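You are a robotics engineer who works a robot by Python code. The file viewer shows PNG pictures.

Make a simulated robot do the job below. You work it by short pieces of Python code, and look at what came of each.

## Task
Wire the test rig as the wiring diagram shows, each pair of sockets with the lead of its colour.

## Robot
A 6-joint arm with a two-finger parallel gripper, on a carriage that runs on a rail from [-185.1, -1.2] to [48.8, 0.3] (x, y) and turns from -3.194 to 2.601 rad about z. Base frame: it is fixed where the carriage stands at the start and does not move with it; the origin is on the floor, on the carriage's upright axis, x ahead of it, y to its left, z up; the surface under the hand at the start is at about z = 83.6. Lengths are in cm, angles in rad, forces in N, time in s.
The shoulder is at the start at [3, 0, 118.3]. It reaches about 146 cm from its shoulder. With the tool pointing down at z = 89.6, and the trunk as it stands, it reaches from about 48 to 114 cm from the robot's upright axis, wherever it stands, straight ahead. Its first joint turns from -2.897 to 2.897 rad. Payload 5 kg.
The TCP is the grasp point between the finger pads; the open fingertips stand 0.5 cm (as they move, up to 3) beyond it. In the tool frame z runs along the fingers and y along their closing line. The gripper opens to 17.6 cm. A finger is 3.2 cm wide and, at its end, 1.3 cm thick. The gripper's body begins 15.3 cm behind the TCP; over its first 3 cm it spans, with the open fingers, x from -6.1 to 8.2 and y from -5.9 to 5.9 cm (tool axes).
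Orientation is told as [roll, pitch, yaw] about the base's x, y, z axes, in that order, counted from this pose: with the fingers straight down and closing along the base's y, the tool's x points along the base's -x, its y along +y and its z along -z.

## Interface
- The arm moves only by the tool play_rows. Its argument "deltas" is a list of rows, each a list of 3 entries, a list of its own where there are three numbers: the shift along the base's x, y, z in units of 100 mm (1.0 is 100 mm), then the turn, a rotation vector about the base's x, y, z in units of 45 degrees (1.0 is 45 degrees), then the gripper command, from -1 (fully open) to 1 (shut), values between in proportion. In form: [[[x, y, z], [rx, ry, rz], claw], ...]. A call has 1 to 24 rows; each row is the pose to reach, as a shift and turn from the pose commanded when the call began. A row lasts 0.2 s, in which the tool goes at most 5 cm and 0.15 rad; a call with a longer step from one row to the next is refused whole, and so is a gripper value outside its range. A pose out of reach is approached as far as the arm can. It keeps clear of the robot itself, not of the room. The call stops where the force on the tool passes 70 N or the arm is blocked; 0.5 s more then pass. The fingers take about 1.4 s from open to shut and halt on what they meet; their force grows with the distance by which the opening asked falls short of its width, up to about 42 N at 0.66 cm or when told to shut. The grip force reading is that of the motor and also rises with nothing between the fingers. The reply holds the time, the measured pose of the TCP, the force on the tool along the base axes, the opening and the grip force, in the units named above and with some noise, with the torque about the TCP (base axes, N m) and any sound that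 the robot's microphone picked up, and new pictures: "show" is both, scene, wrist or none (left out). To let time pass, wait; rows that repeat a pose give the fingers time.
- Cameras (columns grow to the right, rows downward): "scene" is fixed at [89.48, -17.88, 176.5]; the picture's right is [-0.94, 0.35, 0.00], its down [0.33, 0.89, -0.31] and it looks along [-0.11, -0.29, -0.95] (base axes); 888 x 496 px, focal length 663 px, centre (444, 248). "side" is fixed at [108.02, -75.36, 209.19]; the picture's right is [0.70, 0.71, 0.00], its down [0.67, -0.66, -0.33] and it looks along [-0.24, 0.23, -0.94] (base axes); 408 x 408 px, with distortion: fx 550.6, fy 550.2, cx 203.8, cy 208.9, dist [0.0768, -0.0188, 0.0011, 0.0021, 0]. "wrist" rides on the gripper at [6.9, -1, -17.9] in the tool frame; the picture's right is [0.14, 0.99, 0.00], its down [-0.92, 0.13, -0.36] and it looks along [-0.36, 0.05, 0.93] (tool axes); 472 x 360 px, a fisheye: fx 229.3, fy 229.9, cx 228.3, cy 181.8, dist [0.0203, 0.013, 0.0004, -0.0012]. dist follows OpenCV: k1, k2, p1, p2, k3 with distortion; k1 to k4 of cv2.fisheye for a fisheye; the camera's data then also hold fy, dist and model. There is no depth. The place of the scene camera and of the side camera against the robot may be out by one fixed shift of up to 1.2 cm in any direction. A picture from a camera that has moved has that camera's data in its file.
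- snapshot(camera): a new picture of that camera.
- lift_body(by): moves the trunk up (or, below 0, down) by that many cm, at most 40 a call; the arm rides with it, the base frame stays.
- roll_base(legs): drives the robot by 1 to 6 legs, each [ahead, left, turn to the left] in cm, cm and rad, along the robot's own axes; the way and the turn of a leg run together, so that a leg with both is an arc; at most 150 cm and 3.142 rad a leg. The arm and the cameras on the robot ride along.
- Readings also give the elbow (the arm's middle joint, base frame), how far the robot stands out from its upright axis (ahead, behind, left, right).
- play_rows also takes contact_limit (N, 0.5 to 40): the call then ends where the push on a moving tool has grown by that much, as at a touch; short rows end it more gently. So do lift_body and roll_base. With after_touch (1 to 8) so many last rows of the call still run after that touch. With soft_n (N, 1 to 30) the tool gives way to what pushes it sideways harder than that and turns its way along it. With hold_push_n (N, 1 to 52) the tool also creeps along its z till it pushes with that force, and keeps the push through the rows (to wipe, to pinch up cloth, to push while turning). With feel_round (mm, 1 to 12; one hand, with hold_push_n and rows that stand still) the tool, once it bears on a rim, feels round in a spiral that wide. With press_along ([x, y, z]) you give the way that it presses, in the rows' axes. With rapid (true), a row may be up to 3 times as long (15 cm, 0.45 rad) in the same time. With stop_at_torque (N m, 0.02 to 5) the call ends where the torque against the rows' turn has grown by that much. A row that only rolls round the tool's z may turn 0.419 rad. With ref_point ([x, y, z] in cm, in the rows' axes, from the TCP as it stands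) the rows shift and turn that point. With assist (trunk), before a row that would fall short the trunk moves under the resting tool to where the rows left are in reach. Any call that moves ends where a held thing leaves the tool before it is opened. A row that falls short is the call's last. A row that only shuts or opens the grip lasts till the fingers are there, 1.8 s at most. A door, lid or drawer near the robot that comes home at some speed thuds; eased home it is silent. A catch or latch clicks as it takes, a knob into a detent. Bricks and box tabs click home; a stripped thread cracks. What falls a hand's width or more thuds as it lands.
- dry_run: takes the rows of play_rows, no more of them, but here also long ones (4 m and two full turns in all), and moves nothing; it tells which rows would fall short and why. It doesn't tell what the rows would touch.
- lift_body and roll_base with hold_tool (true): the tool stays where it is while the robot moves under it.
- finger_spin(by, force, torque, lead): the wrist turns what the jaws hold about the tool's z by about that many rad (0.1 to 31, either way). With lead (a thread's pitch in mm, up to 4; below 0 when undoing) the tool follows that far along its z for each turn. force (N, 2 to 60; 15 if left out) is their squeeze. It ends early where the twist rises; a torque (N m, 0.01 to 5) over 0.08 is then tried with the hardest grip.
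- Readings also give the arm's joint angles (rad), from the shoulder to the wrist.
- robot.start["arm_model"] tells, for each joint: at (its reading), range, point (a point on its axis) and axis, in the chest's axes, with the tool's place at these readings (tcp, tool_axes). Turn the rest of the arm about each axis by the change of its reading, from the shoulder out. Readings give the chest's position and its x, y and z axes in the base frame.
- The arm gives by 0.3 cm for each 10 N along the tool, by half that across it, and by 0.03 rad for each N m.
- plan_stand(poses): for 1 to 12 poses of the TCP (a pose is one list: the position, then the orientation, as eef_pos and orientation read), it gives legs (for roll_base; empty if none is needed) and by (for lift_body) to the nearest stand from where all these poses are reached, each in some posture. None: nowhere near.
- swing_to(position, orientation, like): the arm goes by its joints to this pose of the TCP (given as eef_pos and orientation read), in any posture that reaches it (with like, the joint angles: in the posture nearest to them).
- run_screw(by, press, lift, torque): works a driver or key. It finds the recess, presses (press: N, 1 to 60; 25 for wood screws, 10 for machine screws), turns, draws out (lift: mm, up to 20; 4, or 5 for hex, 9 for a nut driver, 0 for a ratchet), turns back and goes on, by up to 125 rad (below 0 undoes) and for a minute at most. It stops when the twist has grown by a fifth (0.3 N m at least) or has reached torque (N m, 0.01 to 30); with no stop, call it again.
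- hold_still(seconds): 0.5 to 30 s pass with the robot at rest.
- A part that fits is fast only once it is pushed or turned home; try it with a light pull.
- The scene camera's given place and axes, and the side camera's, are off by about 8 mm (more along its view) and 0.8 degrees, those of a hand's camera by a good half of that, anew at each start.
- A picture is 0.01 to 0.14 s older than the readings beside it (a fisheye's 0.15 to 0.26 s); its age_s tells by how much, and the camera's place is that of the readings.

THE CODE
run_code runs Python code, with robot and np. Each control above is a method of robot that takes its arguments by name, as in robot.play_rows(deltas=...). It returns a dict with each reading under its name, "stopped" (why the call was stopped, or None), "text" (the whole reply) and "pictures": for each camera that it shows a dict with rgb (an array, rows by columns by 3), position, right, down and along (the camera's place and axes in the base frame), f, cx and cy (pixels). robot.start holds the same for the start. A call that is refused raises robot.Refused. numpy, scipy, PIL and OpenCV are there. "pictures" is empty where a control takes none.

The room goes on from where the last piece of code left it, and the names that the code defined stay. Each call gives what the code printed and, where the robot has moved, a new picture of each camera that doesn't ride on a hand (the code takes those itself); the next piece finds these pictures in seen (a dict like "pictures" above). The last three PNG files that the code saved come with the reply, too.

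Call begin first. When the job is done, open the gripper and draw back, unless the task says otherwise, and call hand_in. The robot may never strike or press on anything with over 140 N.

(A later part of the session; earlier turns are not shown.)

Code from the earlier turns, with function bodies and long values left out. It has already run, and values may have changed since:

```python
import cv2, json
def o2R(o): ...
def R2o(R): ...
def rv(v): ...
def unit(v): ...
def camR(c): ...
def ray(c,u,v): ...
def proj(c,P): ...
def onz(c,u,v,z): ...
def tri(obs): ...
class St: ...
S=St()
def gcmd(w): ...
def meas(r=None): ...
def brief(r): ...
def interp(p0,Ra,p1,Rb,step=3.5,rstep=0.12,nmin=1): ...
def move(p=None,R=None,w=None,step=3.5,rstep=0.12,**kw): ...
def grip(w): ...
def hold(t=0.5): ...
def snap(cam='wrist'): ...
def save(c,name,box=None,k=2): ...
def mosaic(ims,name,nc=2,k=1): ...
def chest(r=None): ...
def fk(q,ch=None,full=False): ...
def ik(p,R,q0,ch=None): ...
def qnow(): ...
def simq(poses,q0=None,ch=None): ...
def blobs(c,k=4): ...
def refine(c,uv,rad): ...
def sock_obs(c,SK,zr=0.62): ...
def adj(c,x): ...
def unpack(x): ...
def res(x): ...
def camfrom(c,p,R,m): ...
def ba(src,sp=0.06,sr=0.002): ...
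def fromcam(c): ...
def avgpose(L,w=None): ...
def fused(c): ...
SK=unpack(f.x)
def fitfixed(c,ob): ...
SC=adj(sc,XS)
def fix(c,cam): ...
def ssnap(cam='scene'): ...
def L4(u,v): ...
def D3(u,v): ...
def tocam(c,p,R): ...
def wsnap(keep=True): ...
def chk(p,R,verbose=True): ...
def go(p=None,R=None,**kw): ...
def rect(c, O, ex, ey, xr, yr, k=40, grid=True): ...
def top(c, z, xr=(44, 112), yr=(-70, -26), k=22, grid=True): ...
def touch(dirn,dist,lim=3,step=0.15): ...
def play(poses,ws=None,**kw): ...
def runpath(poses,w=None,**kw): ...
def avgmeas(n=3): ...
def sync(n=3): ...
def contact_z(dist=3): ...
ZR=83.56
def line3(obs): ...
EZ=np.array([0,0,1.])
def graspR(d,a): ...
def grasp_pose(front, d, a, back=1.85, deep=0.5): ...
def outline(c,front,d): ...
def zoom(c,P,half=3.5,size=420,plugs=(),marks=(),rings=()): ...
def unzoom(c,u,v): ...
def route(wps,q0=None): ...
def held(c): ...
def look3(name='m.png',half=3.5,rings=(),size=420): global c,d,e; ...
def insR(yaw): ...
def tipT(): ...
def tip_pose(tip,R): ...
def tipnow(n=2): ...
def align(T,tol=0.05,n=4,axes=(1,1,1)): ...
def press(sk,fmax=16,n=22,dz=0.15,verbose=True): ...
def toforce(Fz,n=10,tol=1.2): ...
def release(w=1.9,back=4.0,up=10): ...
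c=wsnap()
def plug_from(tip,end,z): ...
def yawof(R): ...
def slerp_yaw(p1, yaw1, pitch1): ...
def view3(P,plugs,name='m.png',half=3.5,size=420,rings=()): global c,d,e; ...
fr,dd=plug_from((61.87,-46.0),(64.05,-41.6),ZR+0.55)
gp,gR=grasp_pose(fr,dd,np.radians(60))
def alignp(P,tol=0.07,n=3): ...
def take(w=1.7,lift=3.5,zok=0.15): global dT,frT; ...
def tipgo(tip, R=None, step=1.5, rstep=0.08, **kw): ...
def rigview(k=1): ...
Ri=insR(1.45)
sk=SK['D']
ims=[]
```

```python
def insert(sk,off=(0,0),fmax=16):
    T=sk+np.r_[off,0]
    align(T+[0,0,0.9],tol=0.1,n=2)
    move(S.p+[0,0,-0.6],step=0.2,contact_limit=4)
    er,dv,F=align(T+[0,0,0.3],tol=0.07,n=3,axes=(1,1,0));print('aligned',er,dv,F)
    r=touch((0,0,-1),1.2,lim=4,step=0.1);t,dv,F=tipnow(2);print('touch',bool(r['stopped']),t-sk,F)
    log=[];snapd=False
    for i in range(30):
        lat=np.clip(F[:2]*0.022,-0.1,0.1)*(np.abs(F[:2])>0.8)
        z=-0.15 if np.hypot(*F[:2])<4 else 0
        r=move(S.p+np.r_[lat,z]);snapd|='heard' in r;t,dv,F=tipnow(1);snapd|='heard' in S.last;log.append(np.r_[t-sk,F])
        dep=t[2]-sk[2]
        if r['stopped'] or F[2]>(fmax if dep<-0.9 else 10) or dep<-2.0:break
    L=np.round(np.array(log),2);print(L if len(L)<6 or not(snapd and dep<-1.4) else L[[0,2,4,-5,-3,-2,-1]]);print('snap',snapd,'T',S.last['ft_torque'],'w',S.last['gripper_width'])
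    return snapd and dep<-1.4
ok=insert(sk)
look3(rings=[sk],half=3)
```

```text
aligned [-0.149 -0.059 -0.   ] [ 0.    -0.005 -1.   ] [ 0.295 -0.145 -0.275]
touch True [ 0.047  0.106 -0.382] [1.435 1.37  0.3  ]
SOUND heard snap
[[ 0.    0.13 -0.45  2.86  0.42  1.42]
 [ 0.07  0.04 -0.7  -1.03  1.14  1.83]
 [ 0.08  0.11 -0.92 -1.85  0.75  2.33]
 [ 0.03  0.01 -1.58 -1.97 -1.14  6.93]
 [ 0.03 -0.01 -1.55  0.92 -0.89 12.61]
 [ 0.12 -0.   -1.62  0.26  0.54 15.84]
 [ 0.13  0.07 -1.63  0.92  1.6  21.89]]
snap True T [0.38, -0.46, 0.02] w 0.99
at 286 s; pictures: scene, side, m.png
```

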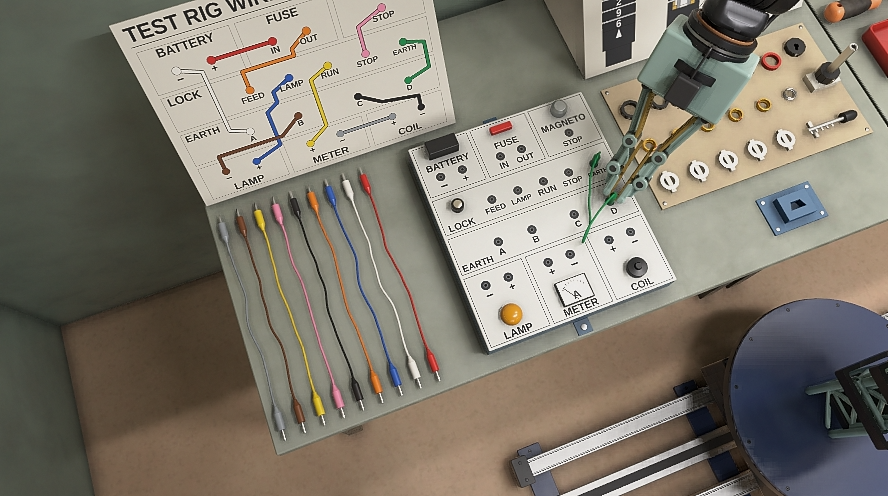

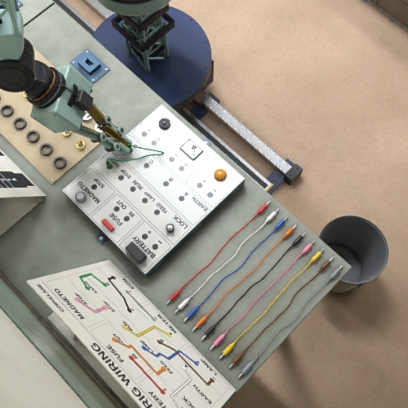

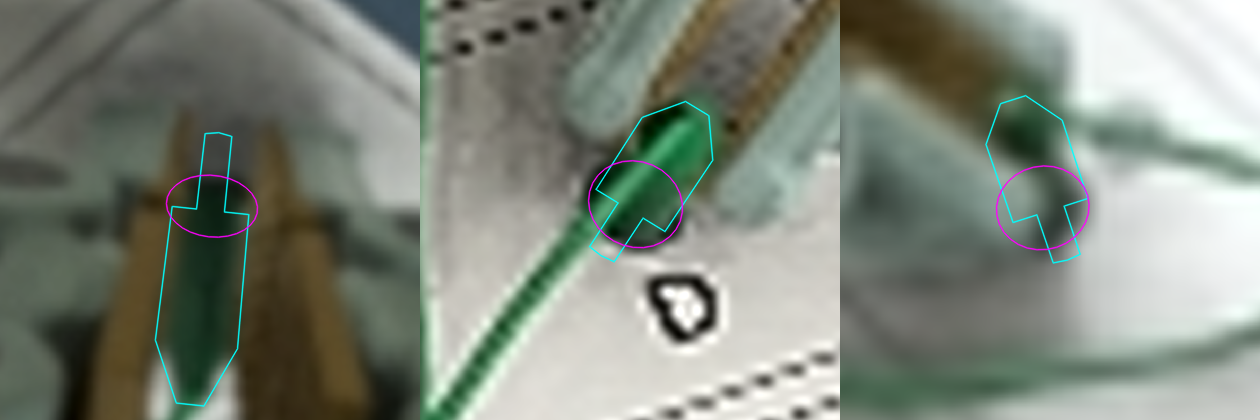

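```python
def release(w=1.9,back=4.0,up=10):
    toforce(2,6,2)
    grip(w);z=S.R[:,2].copy();h=-unit(np.r_[z[:2],0])
    r=move(S.p+h*1.2+EZ*0.6,step=0.6,contact_limit=4);assert not r['stopped']
    r=move(S.p-z*back,step=1.0,contact_limit=4);assert not r['stopped']
    r=move(S.p+EZ*up,step=1.0,contact_limit=4);assert not r['stopped'];brief(r)
release()
go((58,-44,100),o2R((0,0,1.2)));grip(5)
c=wsnap();save(c,'w.png',(130,30,370,230),4)
c1=c
go((62,-47,100),o2R((0,0.6,0.3)));c=wsnap();save(c,'w2.png',(130,60,370,260),4)
```

```text
t 298.8 p [46.74, -49.13, 101.18] o [0.001, -0.525, 0.602] F [0.6, -0.7, 0.1] T [0.0, -0.02, -0.02] w 1.85 gf 0.0 stop None
at 305 s; pictures: scene, side, w.png, w2.png
```

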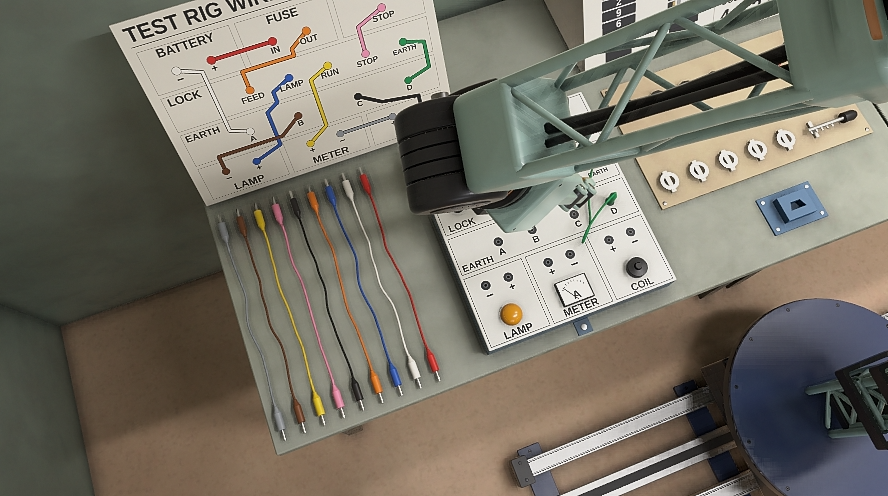

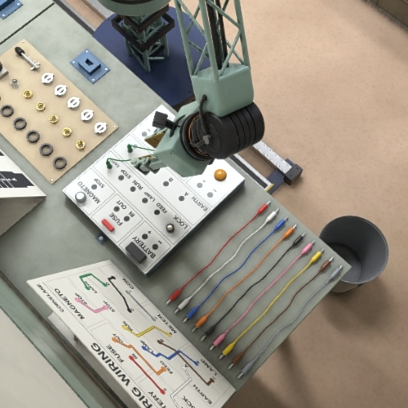

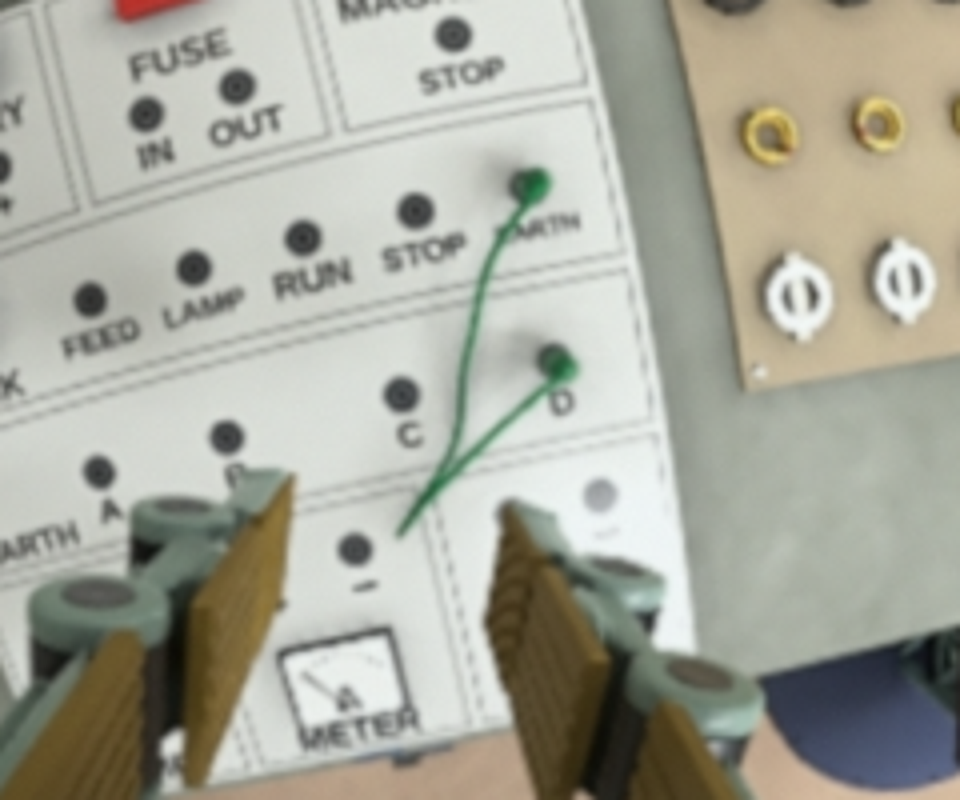

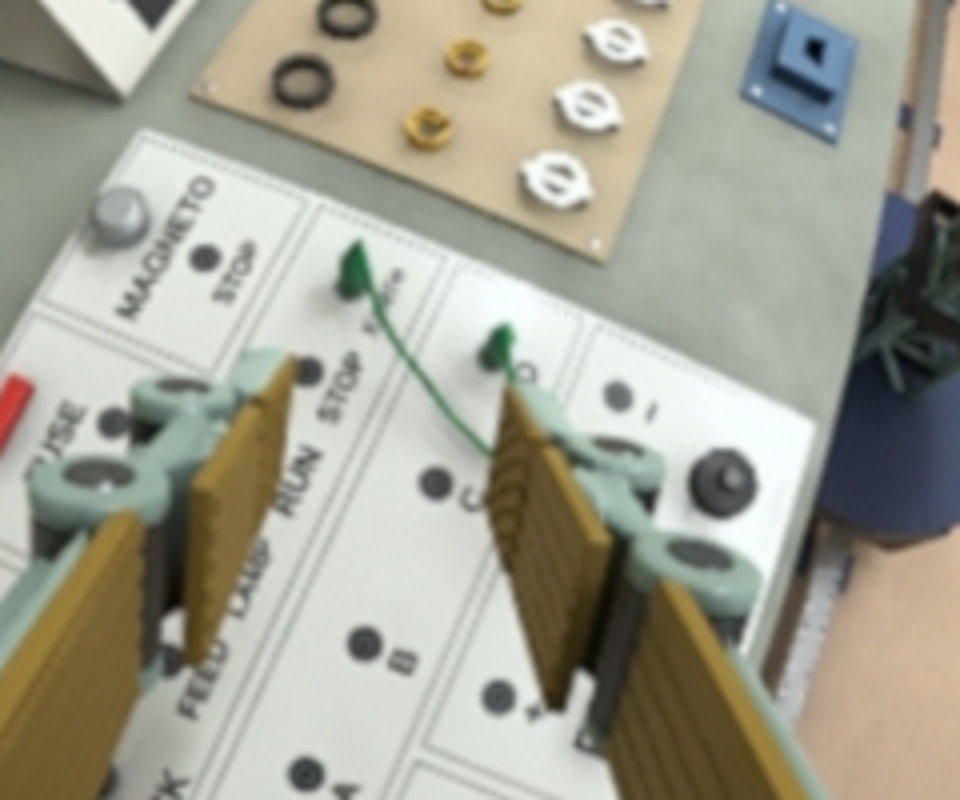

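```python
d=ssnap()
U=tri([(c1,(229.7,163.8)),(d,(583,242))]);print(U)
ud=unit(np.r_[(U-SK['D'])[:2],0]);print(ud)
yaw=np.arctan2(ud[1],ud[0]);print(yaw)
go((U[0],U[1],97),o2R((0,0,yaw)))
c=wsnap();d=ssnap();e=ssnap('side')
mosaic([zoom(k,U-ud*3,8,560,marks=[U]) for k in (c,d,e)],'m.png',3)
```

```text
[ 58.32  -40.874  85.204]
[0.818 0.575 0.   ]
0.6129807768529622
at 307 s; pictures: scene, side, m.png
```

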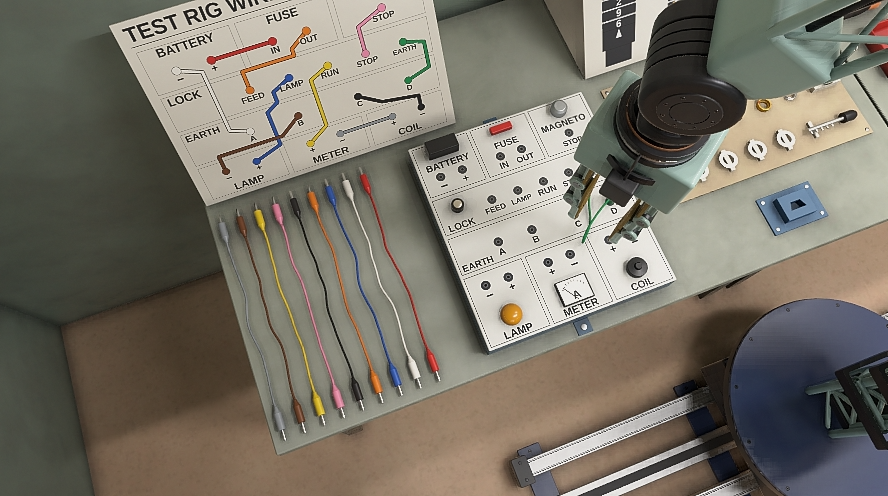

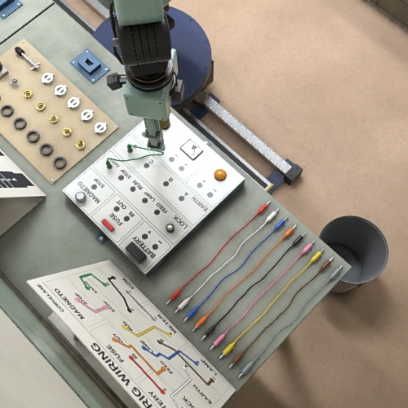

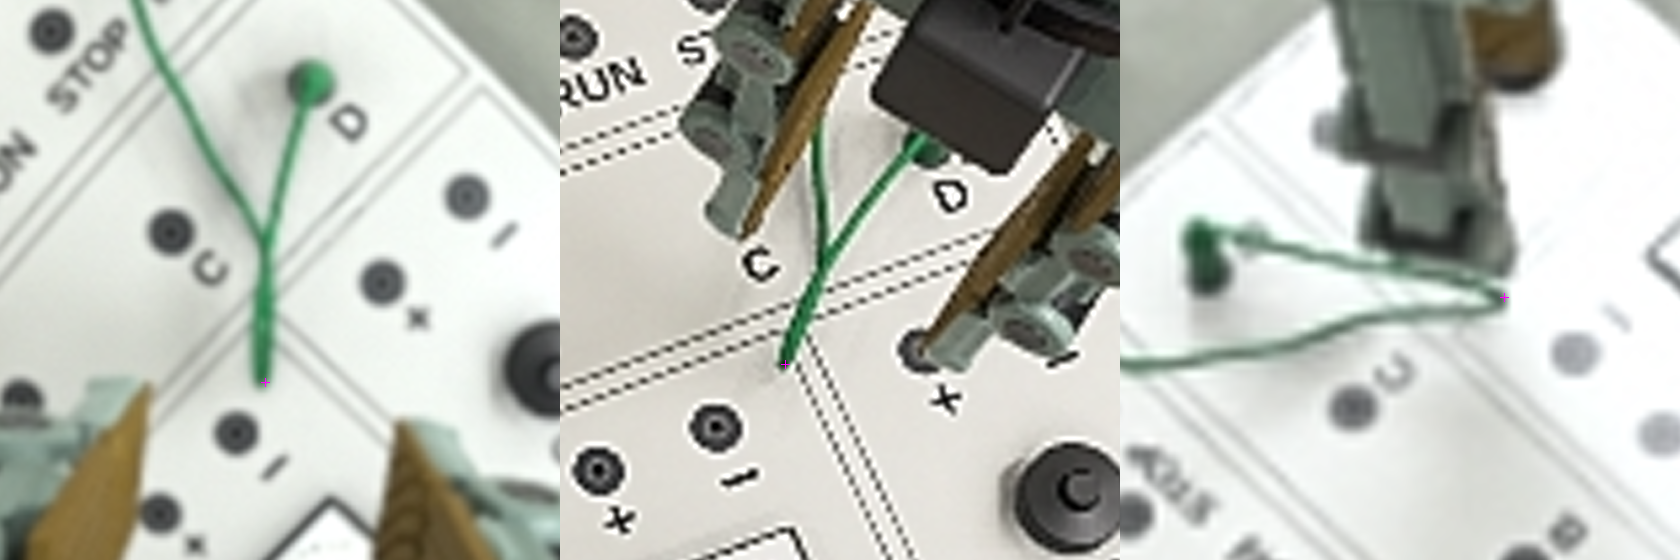

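```python
grip(2.2)
P=U+ud*0.6;P[2]=84.7+2.85
r=move(P,step=1.0,contact_limit=3);brief(r)
r=grip(0.15);brief(r)
off=S.R.T@(U-S.p);ims=[]
for pt,y in [((55.5,-40,90),0.9),((49.5,-41.5,92),1.4),((44.5,-45,89),1.8),((43,-47,84.5),2.0)]:
    R=o2R((0,0,y));assert chk(np.array(pt)-R@off,R)
    r=move(np.array(pt)-R@off,R,step=0.8,contact_limit=3);brief(r);ims.append(rigview())
    if r['stopped']:break
mosaic(ims,'d.png',4,1.2)
c=wsnap();save(c,'w.png',k=2)
```

```text
t 311.7 p [58.57, -40.82, 87.41] o [-0.001, 0.003, 0.616] F [0.6, -0.7, -0.1] T [0.0, 0.02, -0.03] w 2.22 gf 0.2 stop None
t 312.5 p [58.58, -40.8, 87.46] o [-0.003, 0.003, 0.616] F [-0.2, -0.2, -0.1] T [0.05, 0.02, 0.04] w 0.07 gf 40.9 stop None mean force: [0.33, 0.02, 0.41]
STOPPED stopped in row 8: the force on the tool changed by as much as was asked; the commanded pose now lies on the row's line, as far along as the tool got
t 315.6 p [55.88, -39.85, 92.18] o [0.003, 0.001, 0.882] F [-1.0, -1.7, -0.2] T [0.08, 0.04, -0.01] w 0.07 gf 41.4 stop stopped in row 8: the force on the tool changed by as much as was asked; the commanded pose now lies on the row's line, as far along as the tool got
at 316 s; pictures: scene, side, d.png, w.png
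```

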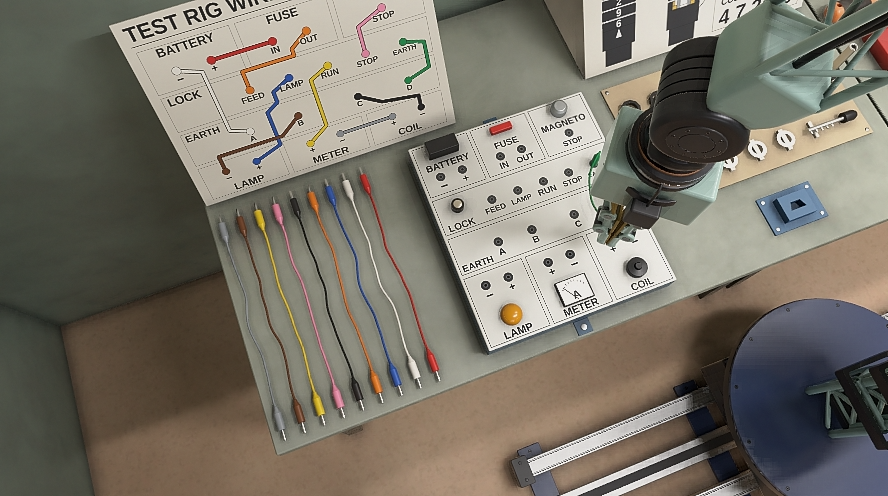

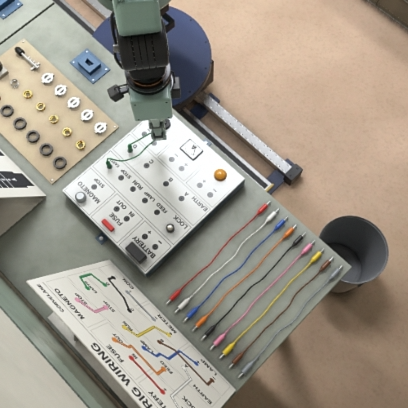

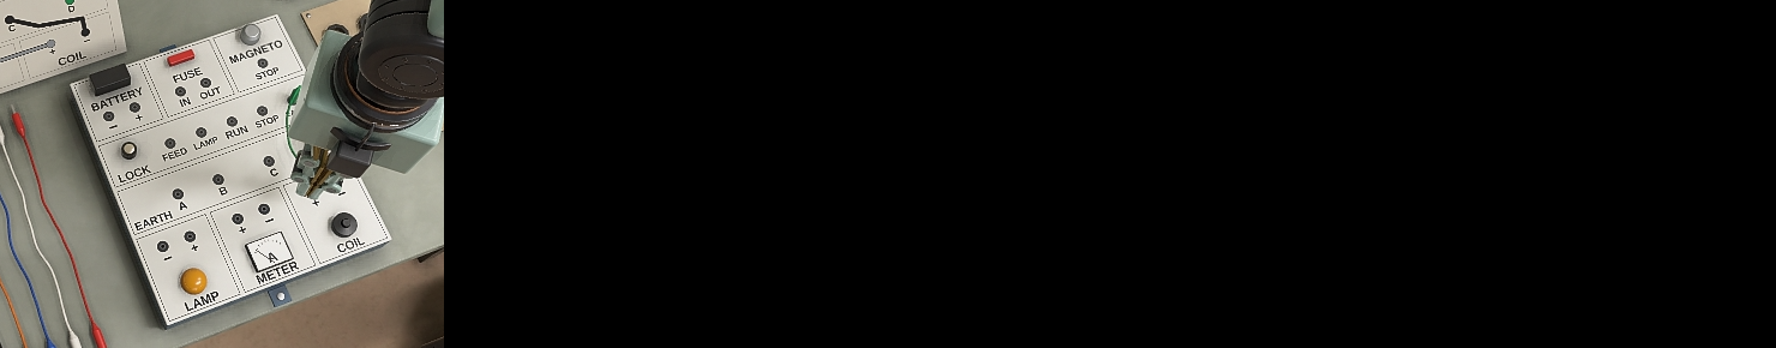

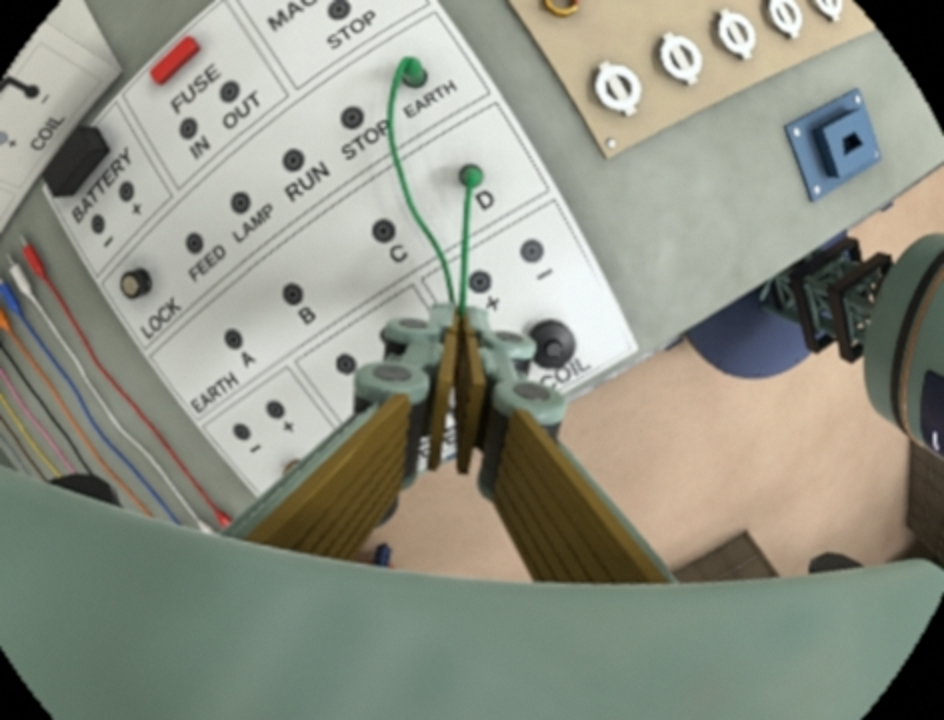

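```python
ims=[];Dp=SK['D']
for th,rad,z,y in [(0.95,6.2,92.0,0.95),(1.5,6.0,92,1.45),(2.1,6.0,91.5,1.9),(2.7,6.0,90.5,2.15),(3.2,6.3,88.5,2.15)]:
    R=o2R((0,0,y));P=np.r_[Dp[:2]+rad*np.array([np.cos(th),np.sin(th)]),z];assert chk(P,R)
    r=move(P,R,step=0.7,contact_limit=3);brief(r)
    if r['stopped']:break
c=wsnap();save(c,'w.png',k=2)
```

```text
t 317.3 p [54.73, -40.99, 92.11] o [-0.004, 0.005, 0.951] F [0.0, 1.1, -0.2] T [-0.02, -0.05, -0.03] w 0.07 gf 41.5 stop None
t 319.1 p [51.57, -39.85, 91.94] o [-0.007, 0.004, 1.45] F [0.3, 0.6, 0.1] T [0.03, 0.02, 0.0] w 0.07 gf 41.8 stop None
t 321.0 p [48.12, -40.67, 91.52] o [-0.001, -0.004, 1.901] F [0.6, -0.6, -0.6] T [-0.01, 0.04, 0.01] w 0.08 gf 41.4 stop None
t 323.3 p [45.61, -43.32, 90.47] o [-0.002, 0.0, 2.153] F [-0.4, 0.3, 0.1] T [0.01, 0.02, -0.01] w 0.08 gf 41.5 stop None
BAD PATH {'ok': True, 'marg': array([2.026, 1.37 , 0.367, 2.853, 1.712, 0.016]), 'dq': np.float64(0.022488176754168143), 'q5': np.float64(0.2879097926491097), 'q': array([ 0.836,  0.689,  2.165,  0.   ,  0.288, -2.986])}
Traceback (most recent call last):
  File "code35", line 3, in <module>
    R=o2R((0,0,y));P=np.r_[Dp[:2]+rad*np.array([np.cos(th),np.sin(th)]),z];assert chk(P,R)
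                                                                                  ~~~^^^^^
AssertionError
at 323 s; pictures: scene, side
```

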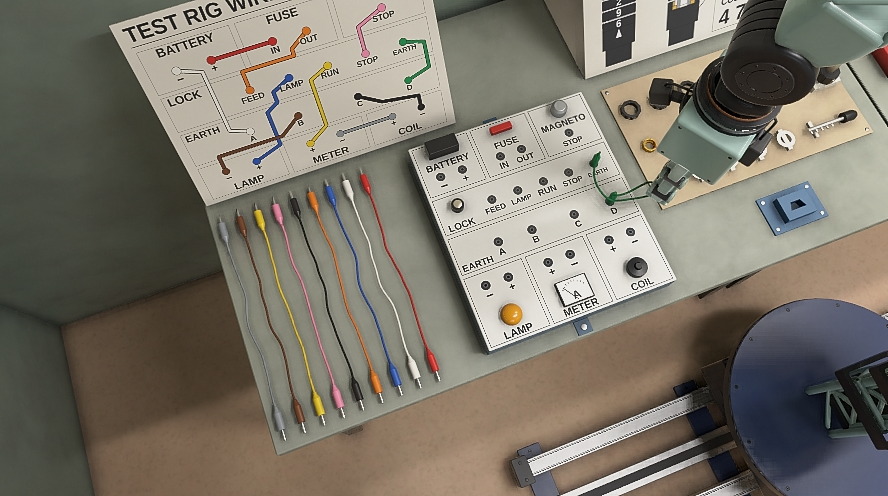

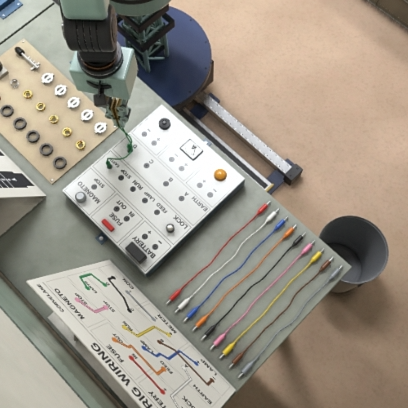

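```python
for P,y in [((45.3,-45.5,89),2.05),((45.5,-47,87.5),2.0)]:
    R=o2R((0,0,y));assert chk(P,R)
    r=move(P,R,step=0.7,contact_limit=3);brief(r)
    if r['stopped']:break
grip(1.6)
r=move(S.p+[-1,0,3],step=0.7,contact_limit=3);r=move(S.p+[0,0,7],step=1,contact_limit=3)
go((56,-42,99),o2R((0,0,1.57)));grip(5)
c=wsnap();save(c,'w.png',(130,30,370,230),4)
```

```text
t 324.9 p [45.22, -45.57, 89.07] o [-0.005, 0.004, 2.057] F [-0.5, 0.2, 0.4] T [-0.01, -0.05, 0.01] w 0.08 gf 41.8 stop None
t 326.2 p [45.5, -47.14, 87.71] o [0.003, 0.001, 2.002] F [0.8, 0.1, 0.4] T [-0.01, -0.01, -0.01] w 0.08 gf 41.9 stop None
STOPPED stopped in row 3: the force on the tool changed by as much as was asked; the commanded pose now lies on the row's line, as far along as the tool got
at 333 s; pictures: scene, side, w.png
```

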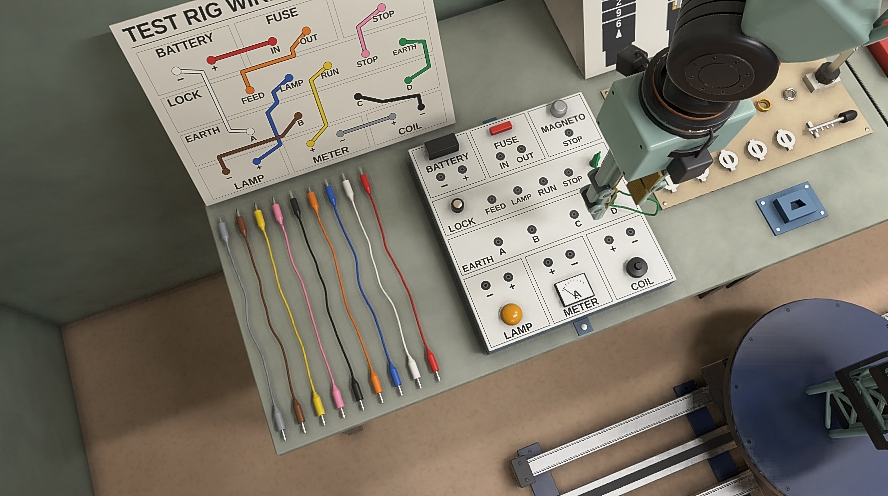

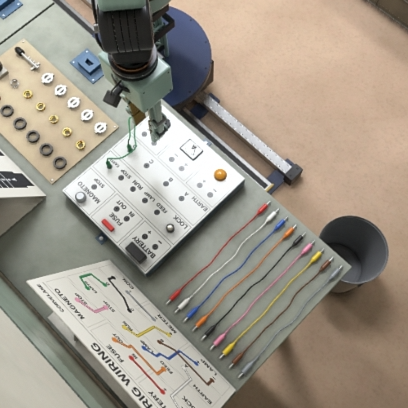

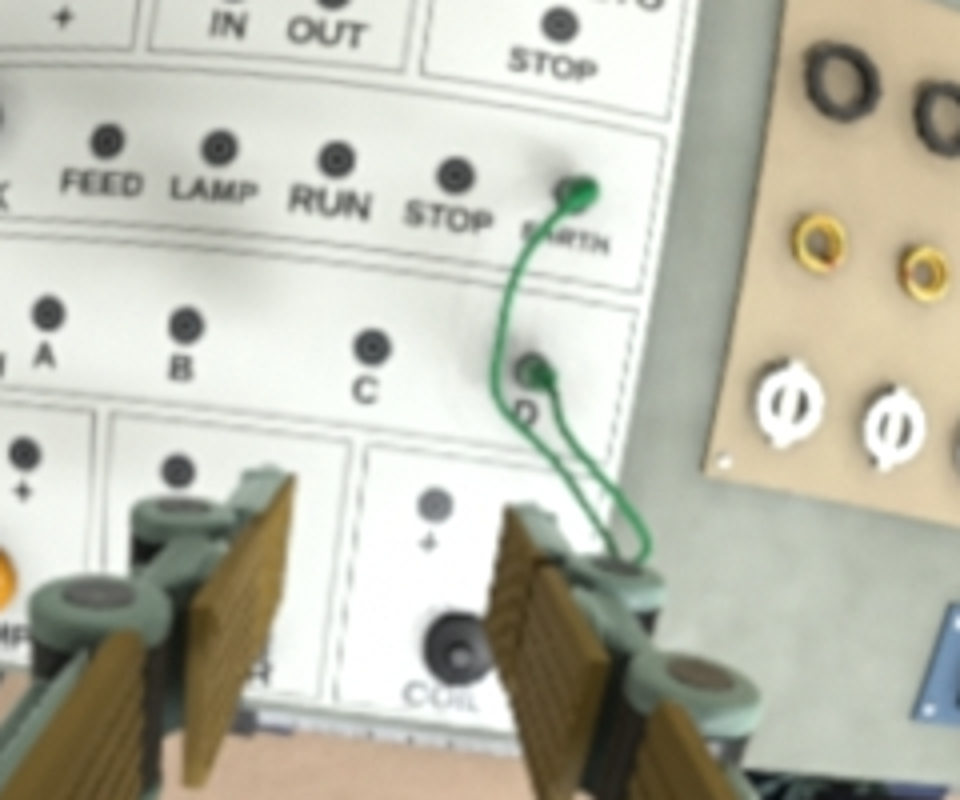

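```python
FARX=dict(grey=108.25,brown=105.42,yellow=102.52,pink=99.6,black=96.72,orange=93.85,blue=90.93,white=88.05,red=85.15)
NEARX=dict(grey=108.17,brown=105.3,yellow=102.42,pink=99.5,black=96.6,orange=93.7,blue=90.8,white=87.95,red=85.03)
def pregrasp(f,dv,a=60,w=1.55,via=(),zup=14,back=1.9):
    global fr,dd,gp,gR
    fr=np.array(f,float);dd=unit(dv);gp,gR=grasp_pose(fr,dd,np.radians(a),back)
    wps=list(via)+[(gp+[0,0,zup],gR),(gp+[0,0,3],gR)]
    q=route(wps+[(gp,gR)]);print(R2o(gR),q['q'],q['marg'].min(),q['dq'])
    assert q['ok'] and q['marg'].min()>0.03 and q['dq']<0.7,q
    grip(w)
    for p_,R_ in wps[:-1]: go(p_,R_)
    go(*wps[-1],step=1.0,contact_limit=4)
    view3(fr,[(fr,dd)])
pregrasp((FARX['pink'],-64.62,80.55),(0.003,-1,0),via=[((75,-48,102),o2R((0,0.5,1.57)))])
```

```text
[0.    1.047 1.574] [ 0.323  1.347  0.978 -1.361  0.995 -0.968] 0.54263 0.17221629709257114
at 343 s; pictures: scene, side, m.png
```

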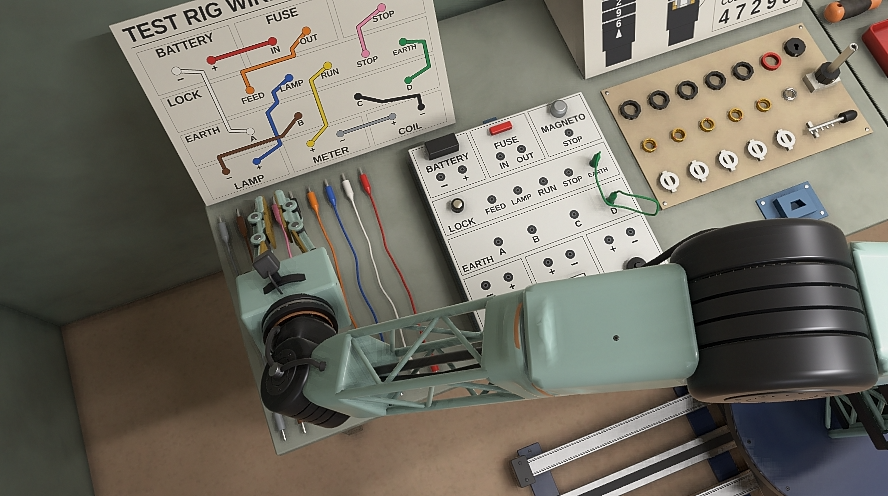

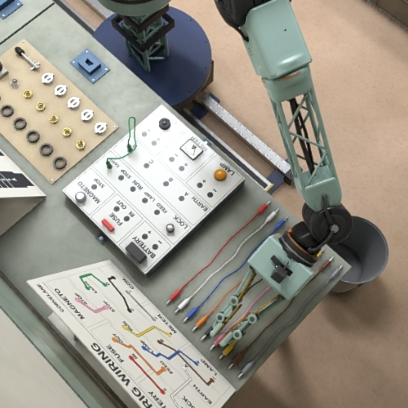

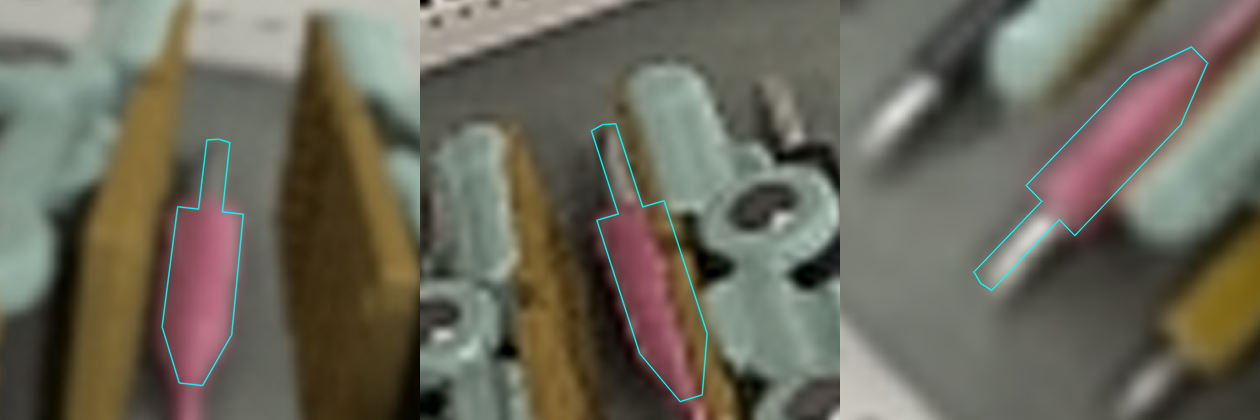

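```python
print('wall foot',onz(SC,470,8,80))
def fullview(): return ssnap()['rgb'][70:460,190:720]
if take(1.55):
    look3()
    x=fr[0];ims=[]
    tipgo((x,-58,93),step=2);tipgo((x,-49,103),step=2);ims.append(fullview())
    tipgo((x,-44,112),step=2)
    tipgo((x-4,-41,114),insR(1.57),step=1.5);ims.append(fullview())
    tipgo((69,-45.8,112),insR(0.6),step=1.5);hold(2);ims.append(fullview())
    mosaic(ims,'d.png',3,1.1)
    c=wsnap();save(c,'w.png',k=1.5)
```

```text
wall foot [ 57.134 -88.926  80.   ]
touch True [ 0.14  -0.041 -0.062] [-0.033 -0.14   0.067] [0.   0.05 0.57]
t 353.6 p [99.79, -61.1, 82.87] o [-0.007, 1.044, 1.572] F [0.1, 0.8, -0.1] T [0.0, 0.01, -0.02] w 1.0 gf 41.8 stop None mean force: [-0.42, 0.26, 0.33]
[-0.207  0.     4.262] [0.503 0.    0.865] [-0.035 -0.03  -0.065]
t 356.4 p [99.61, -61.12, 86.22] o [-0.007, 1.042, 1.573] F [0.5, 0.8, 0.2] T [0.02, 0.01, 0.03] w 1.0 gf 41.2 stop None
Traceback (most recent call last):
  File "code38", line 8, in <module>
    tipgo((x-4,-41,114),insR(1.57),step=1.5);ims.append(fullview())
    ~~~~~^^^^^^^^^^^^^^^^^^^^^^^^^^^^^^^^^^^
  File "code28", line 5, in tipgo
    q=simq(ps);assert q['ok'] and q['marg'].min()>0.03 and q['dq']<0.7,q
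                      ^^^^^^^^^^^^^^^^^^^^^^^^^^^^^^^^^^^^^^^^^^^^^^^^
AssertionError: {'ok': False, 'marg': array([2.286, 0.896, 0.311, 1.698, 0.102, 0.938]), 'dq': np.float64(0.12107286412214752), 'q5': np.float64(1.1359976974299926), 'q': array([ 0.576,  1.163,  0.346,  0.447,  1.905, -2.064])}
at 362 s; pictures: scene, side, m.png
```

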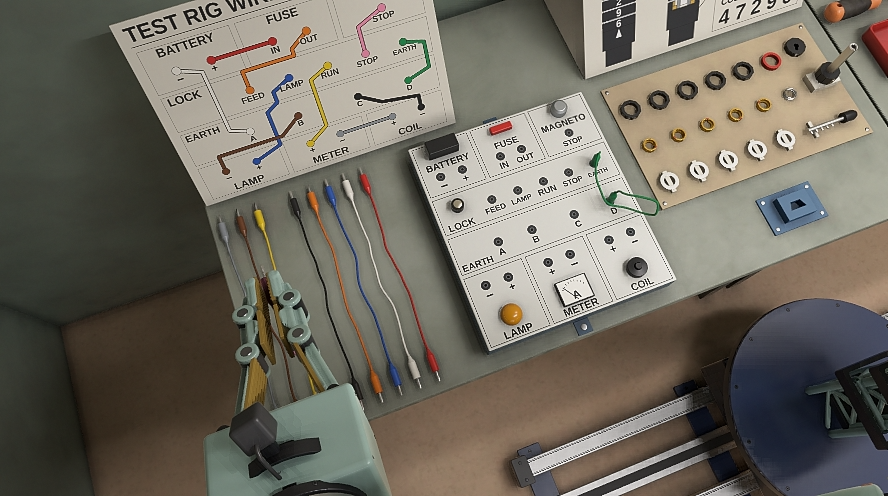

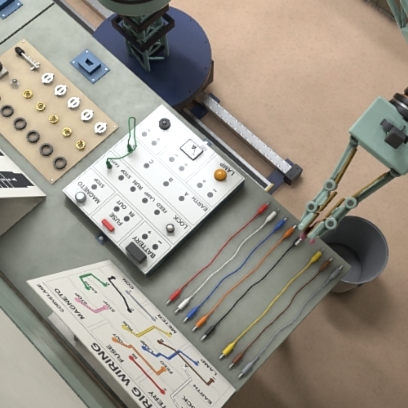

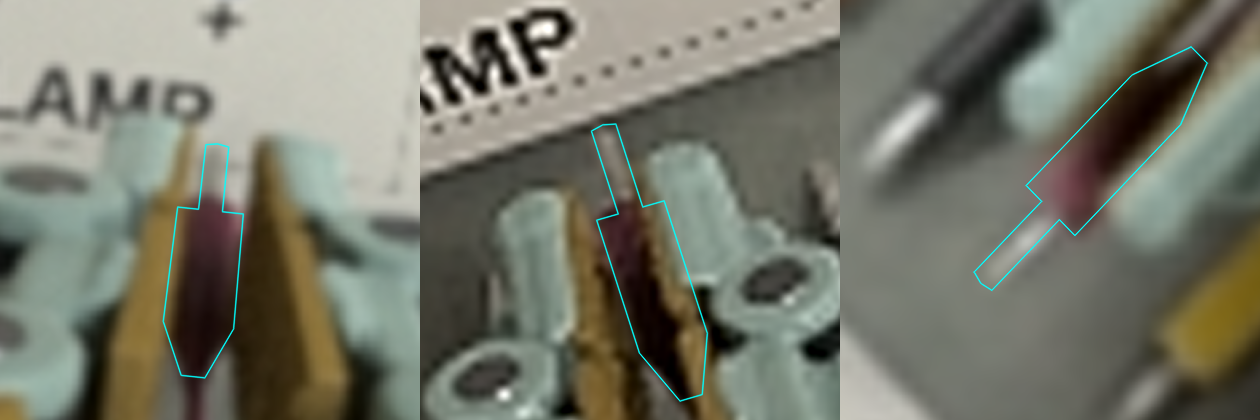

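```python
tipgo((97,-43,119),step=2)
tipgo((82,-44,119),step=1.5)
tipgo((74,-44,115),insR(1.57),step=1.5)
tipgo((69,-45.8,112),insR(0.6),step=1.5);hold(2)
c=wsnap();d=ssnap();e=ssnap('side')
mosaic([zoom(k,(71,-44,93),12,520) for k in (c,d,e)],'m.png',3)
```

```text
at 380 s; pictures: scene, side, m.png
```

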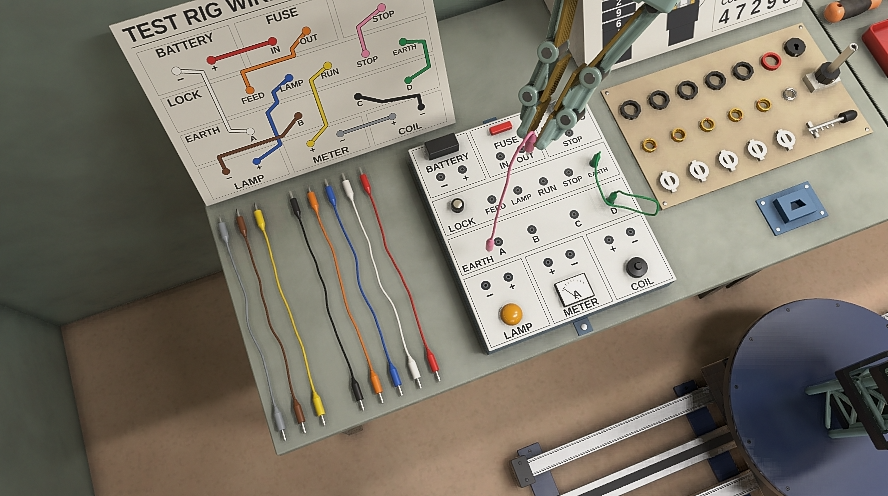

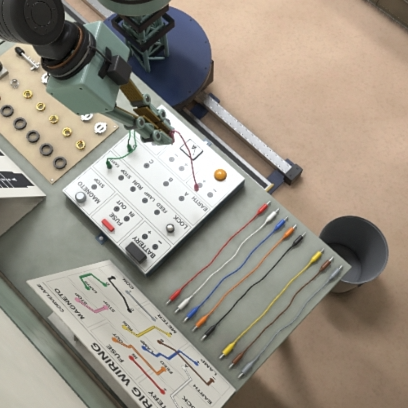

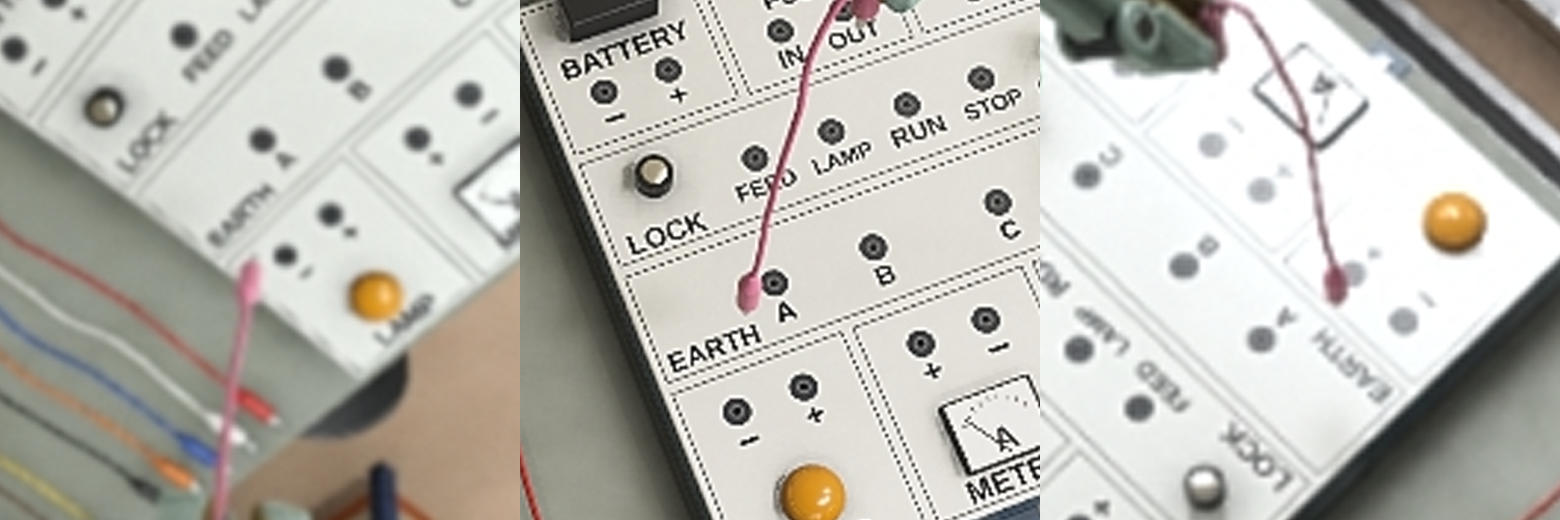

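```python
P2=tri([(c,unzoom(c,248,284)),(d,unzoom(d,748-520,293)),(e,unzoom(e,1334-1040,287))]);T=held(c)[0]-[0,0,1.6];print(P2,P2-T)
HANG=P2-T-[0,0,2.85]
def lay(Q,v,zs,hang=None,steps=((0,-0.0),(2.5,-0.7),(5,-2.5),(7.5,-5),(10,-8))):
    hang=HANG if hang is None else hang
    v=unit(np.r_[v,0]);T0=np.r_[Q,zs]-hang;ims=[]
    tipgo(T0+[0,0,2],step=1);hold(1)
    for s_,z_ in steps: tipgo(T0+v*s_+EZ*z_,step=0.7)
    return T0
sk=SK['MSTOP'];Q=np.array([72.2,-43.3])
lay(Q,(sk[:2]-Q),ZR);ims=[rigview()]
tipgo(sk+[4,3,9],step=1);ims.append(rigview())
tipgo(sk+[0,0,1.5],step=1);ims.append(rigview())
mosaic(ims,'d.png',3,1.3)
look3(rings=[sk],half=4)
```

```text
[ 72.766 -43.363  91.963] [  3.801   2.378 -20.022]
at 395 s; pictures: scene, side, d.png, m.png
```

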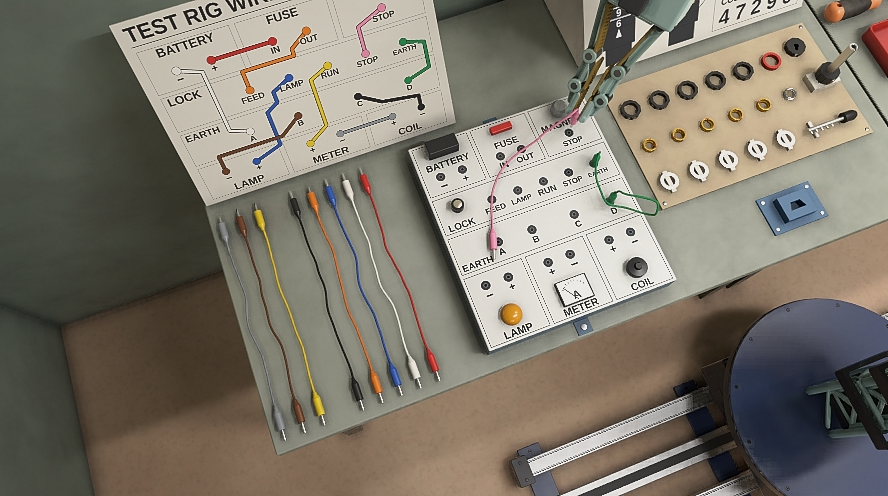

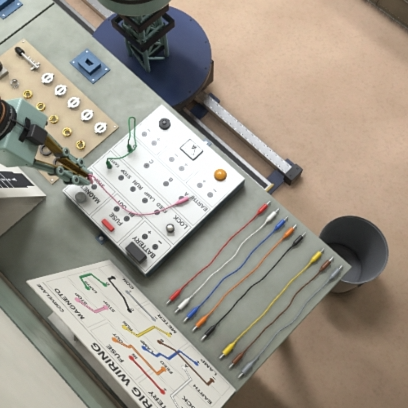

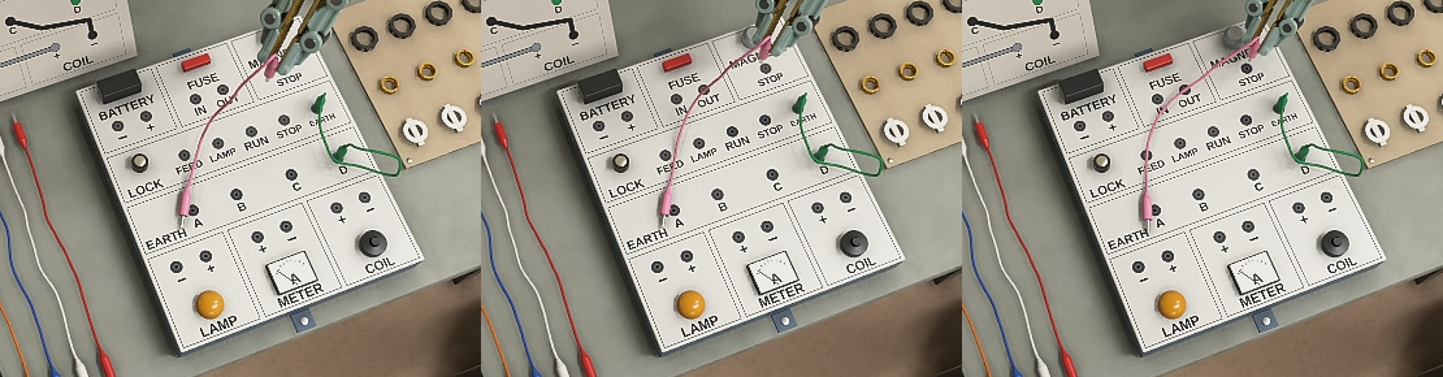

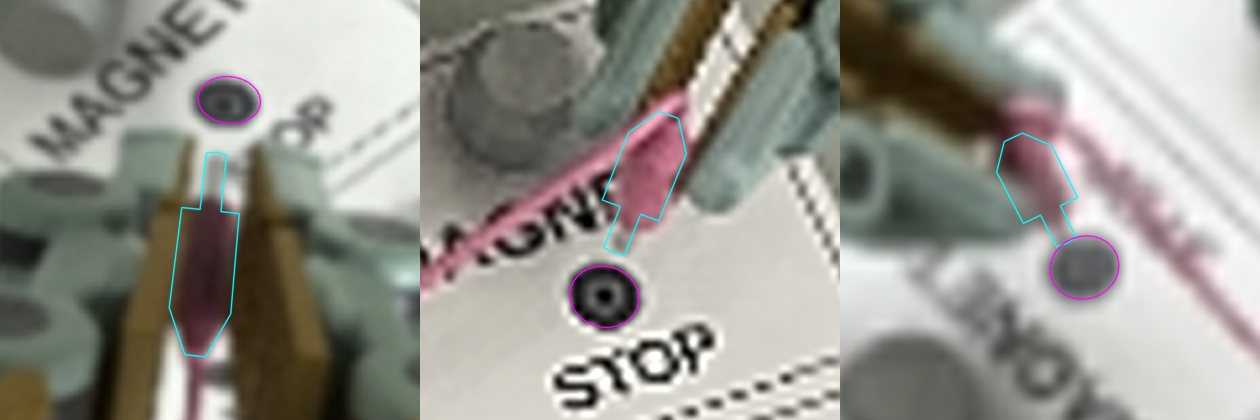

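```python
tipgo(sk+[0,0,1.5],insR(0.35))
ok=insert(sk)
look3(rings=[sk],half=3)
if ok:
    release(1.7);d=ssnap();save(top(d,ZR+0.55,(62,78),(-54,-38),50),'t.png',k=1)
```

```text
aligned [ 0.048  0.029 -0.   ] [ 0.002 -0.001 -1.   ] [-0.12   0.275  0.115]
touch True [-0.093 -0.013 -0.211] [ 0.9   -0.1    1.175]
SOUND heard snap
[[ 0.02  0.04 -0.26  1.57  0.53  3.74]
 [ 0.1   0.03 -0.56  3.02 -1.09  2.07]
 [ 0.11  0.04 -0.81  0.13  0.01  2.51]
 [ 0.03 -0.04 -1.63 -0.02 -1.    6.49]
 [ 0.11 -0.06 -1.73  0.56  0.81  8.44]
 [ 0.08 -0.04 -1.73  0.64 -0.3  14.07]
 [ 0.07 -0.08 -1.73 -1.01  2.8  17.27]]
snap True T [0.18, -0.36, 0.08] w 1.0
t 431.2 p [46.95, -60.88, 101.13] o [-0.006, -0.531, 0.353] F [-0.2, 0.3, 0.1] T [0.06, 0.01, 0.01] w 1.67 gf 0.1 stop None
at 431 s; pictures: scene, side, m.png, t.png
```

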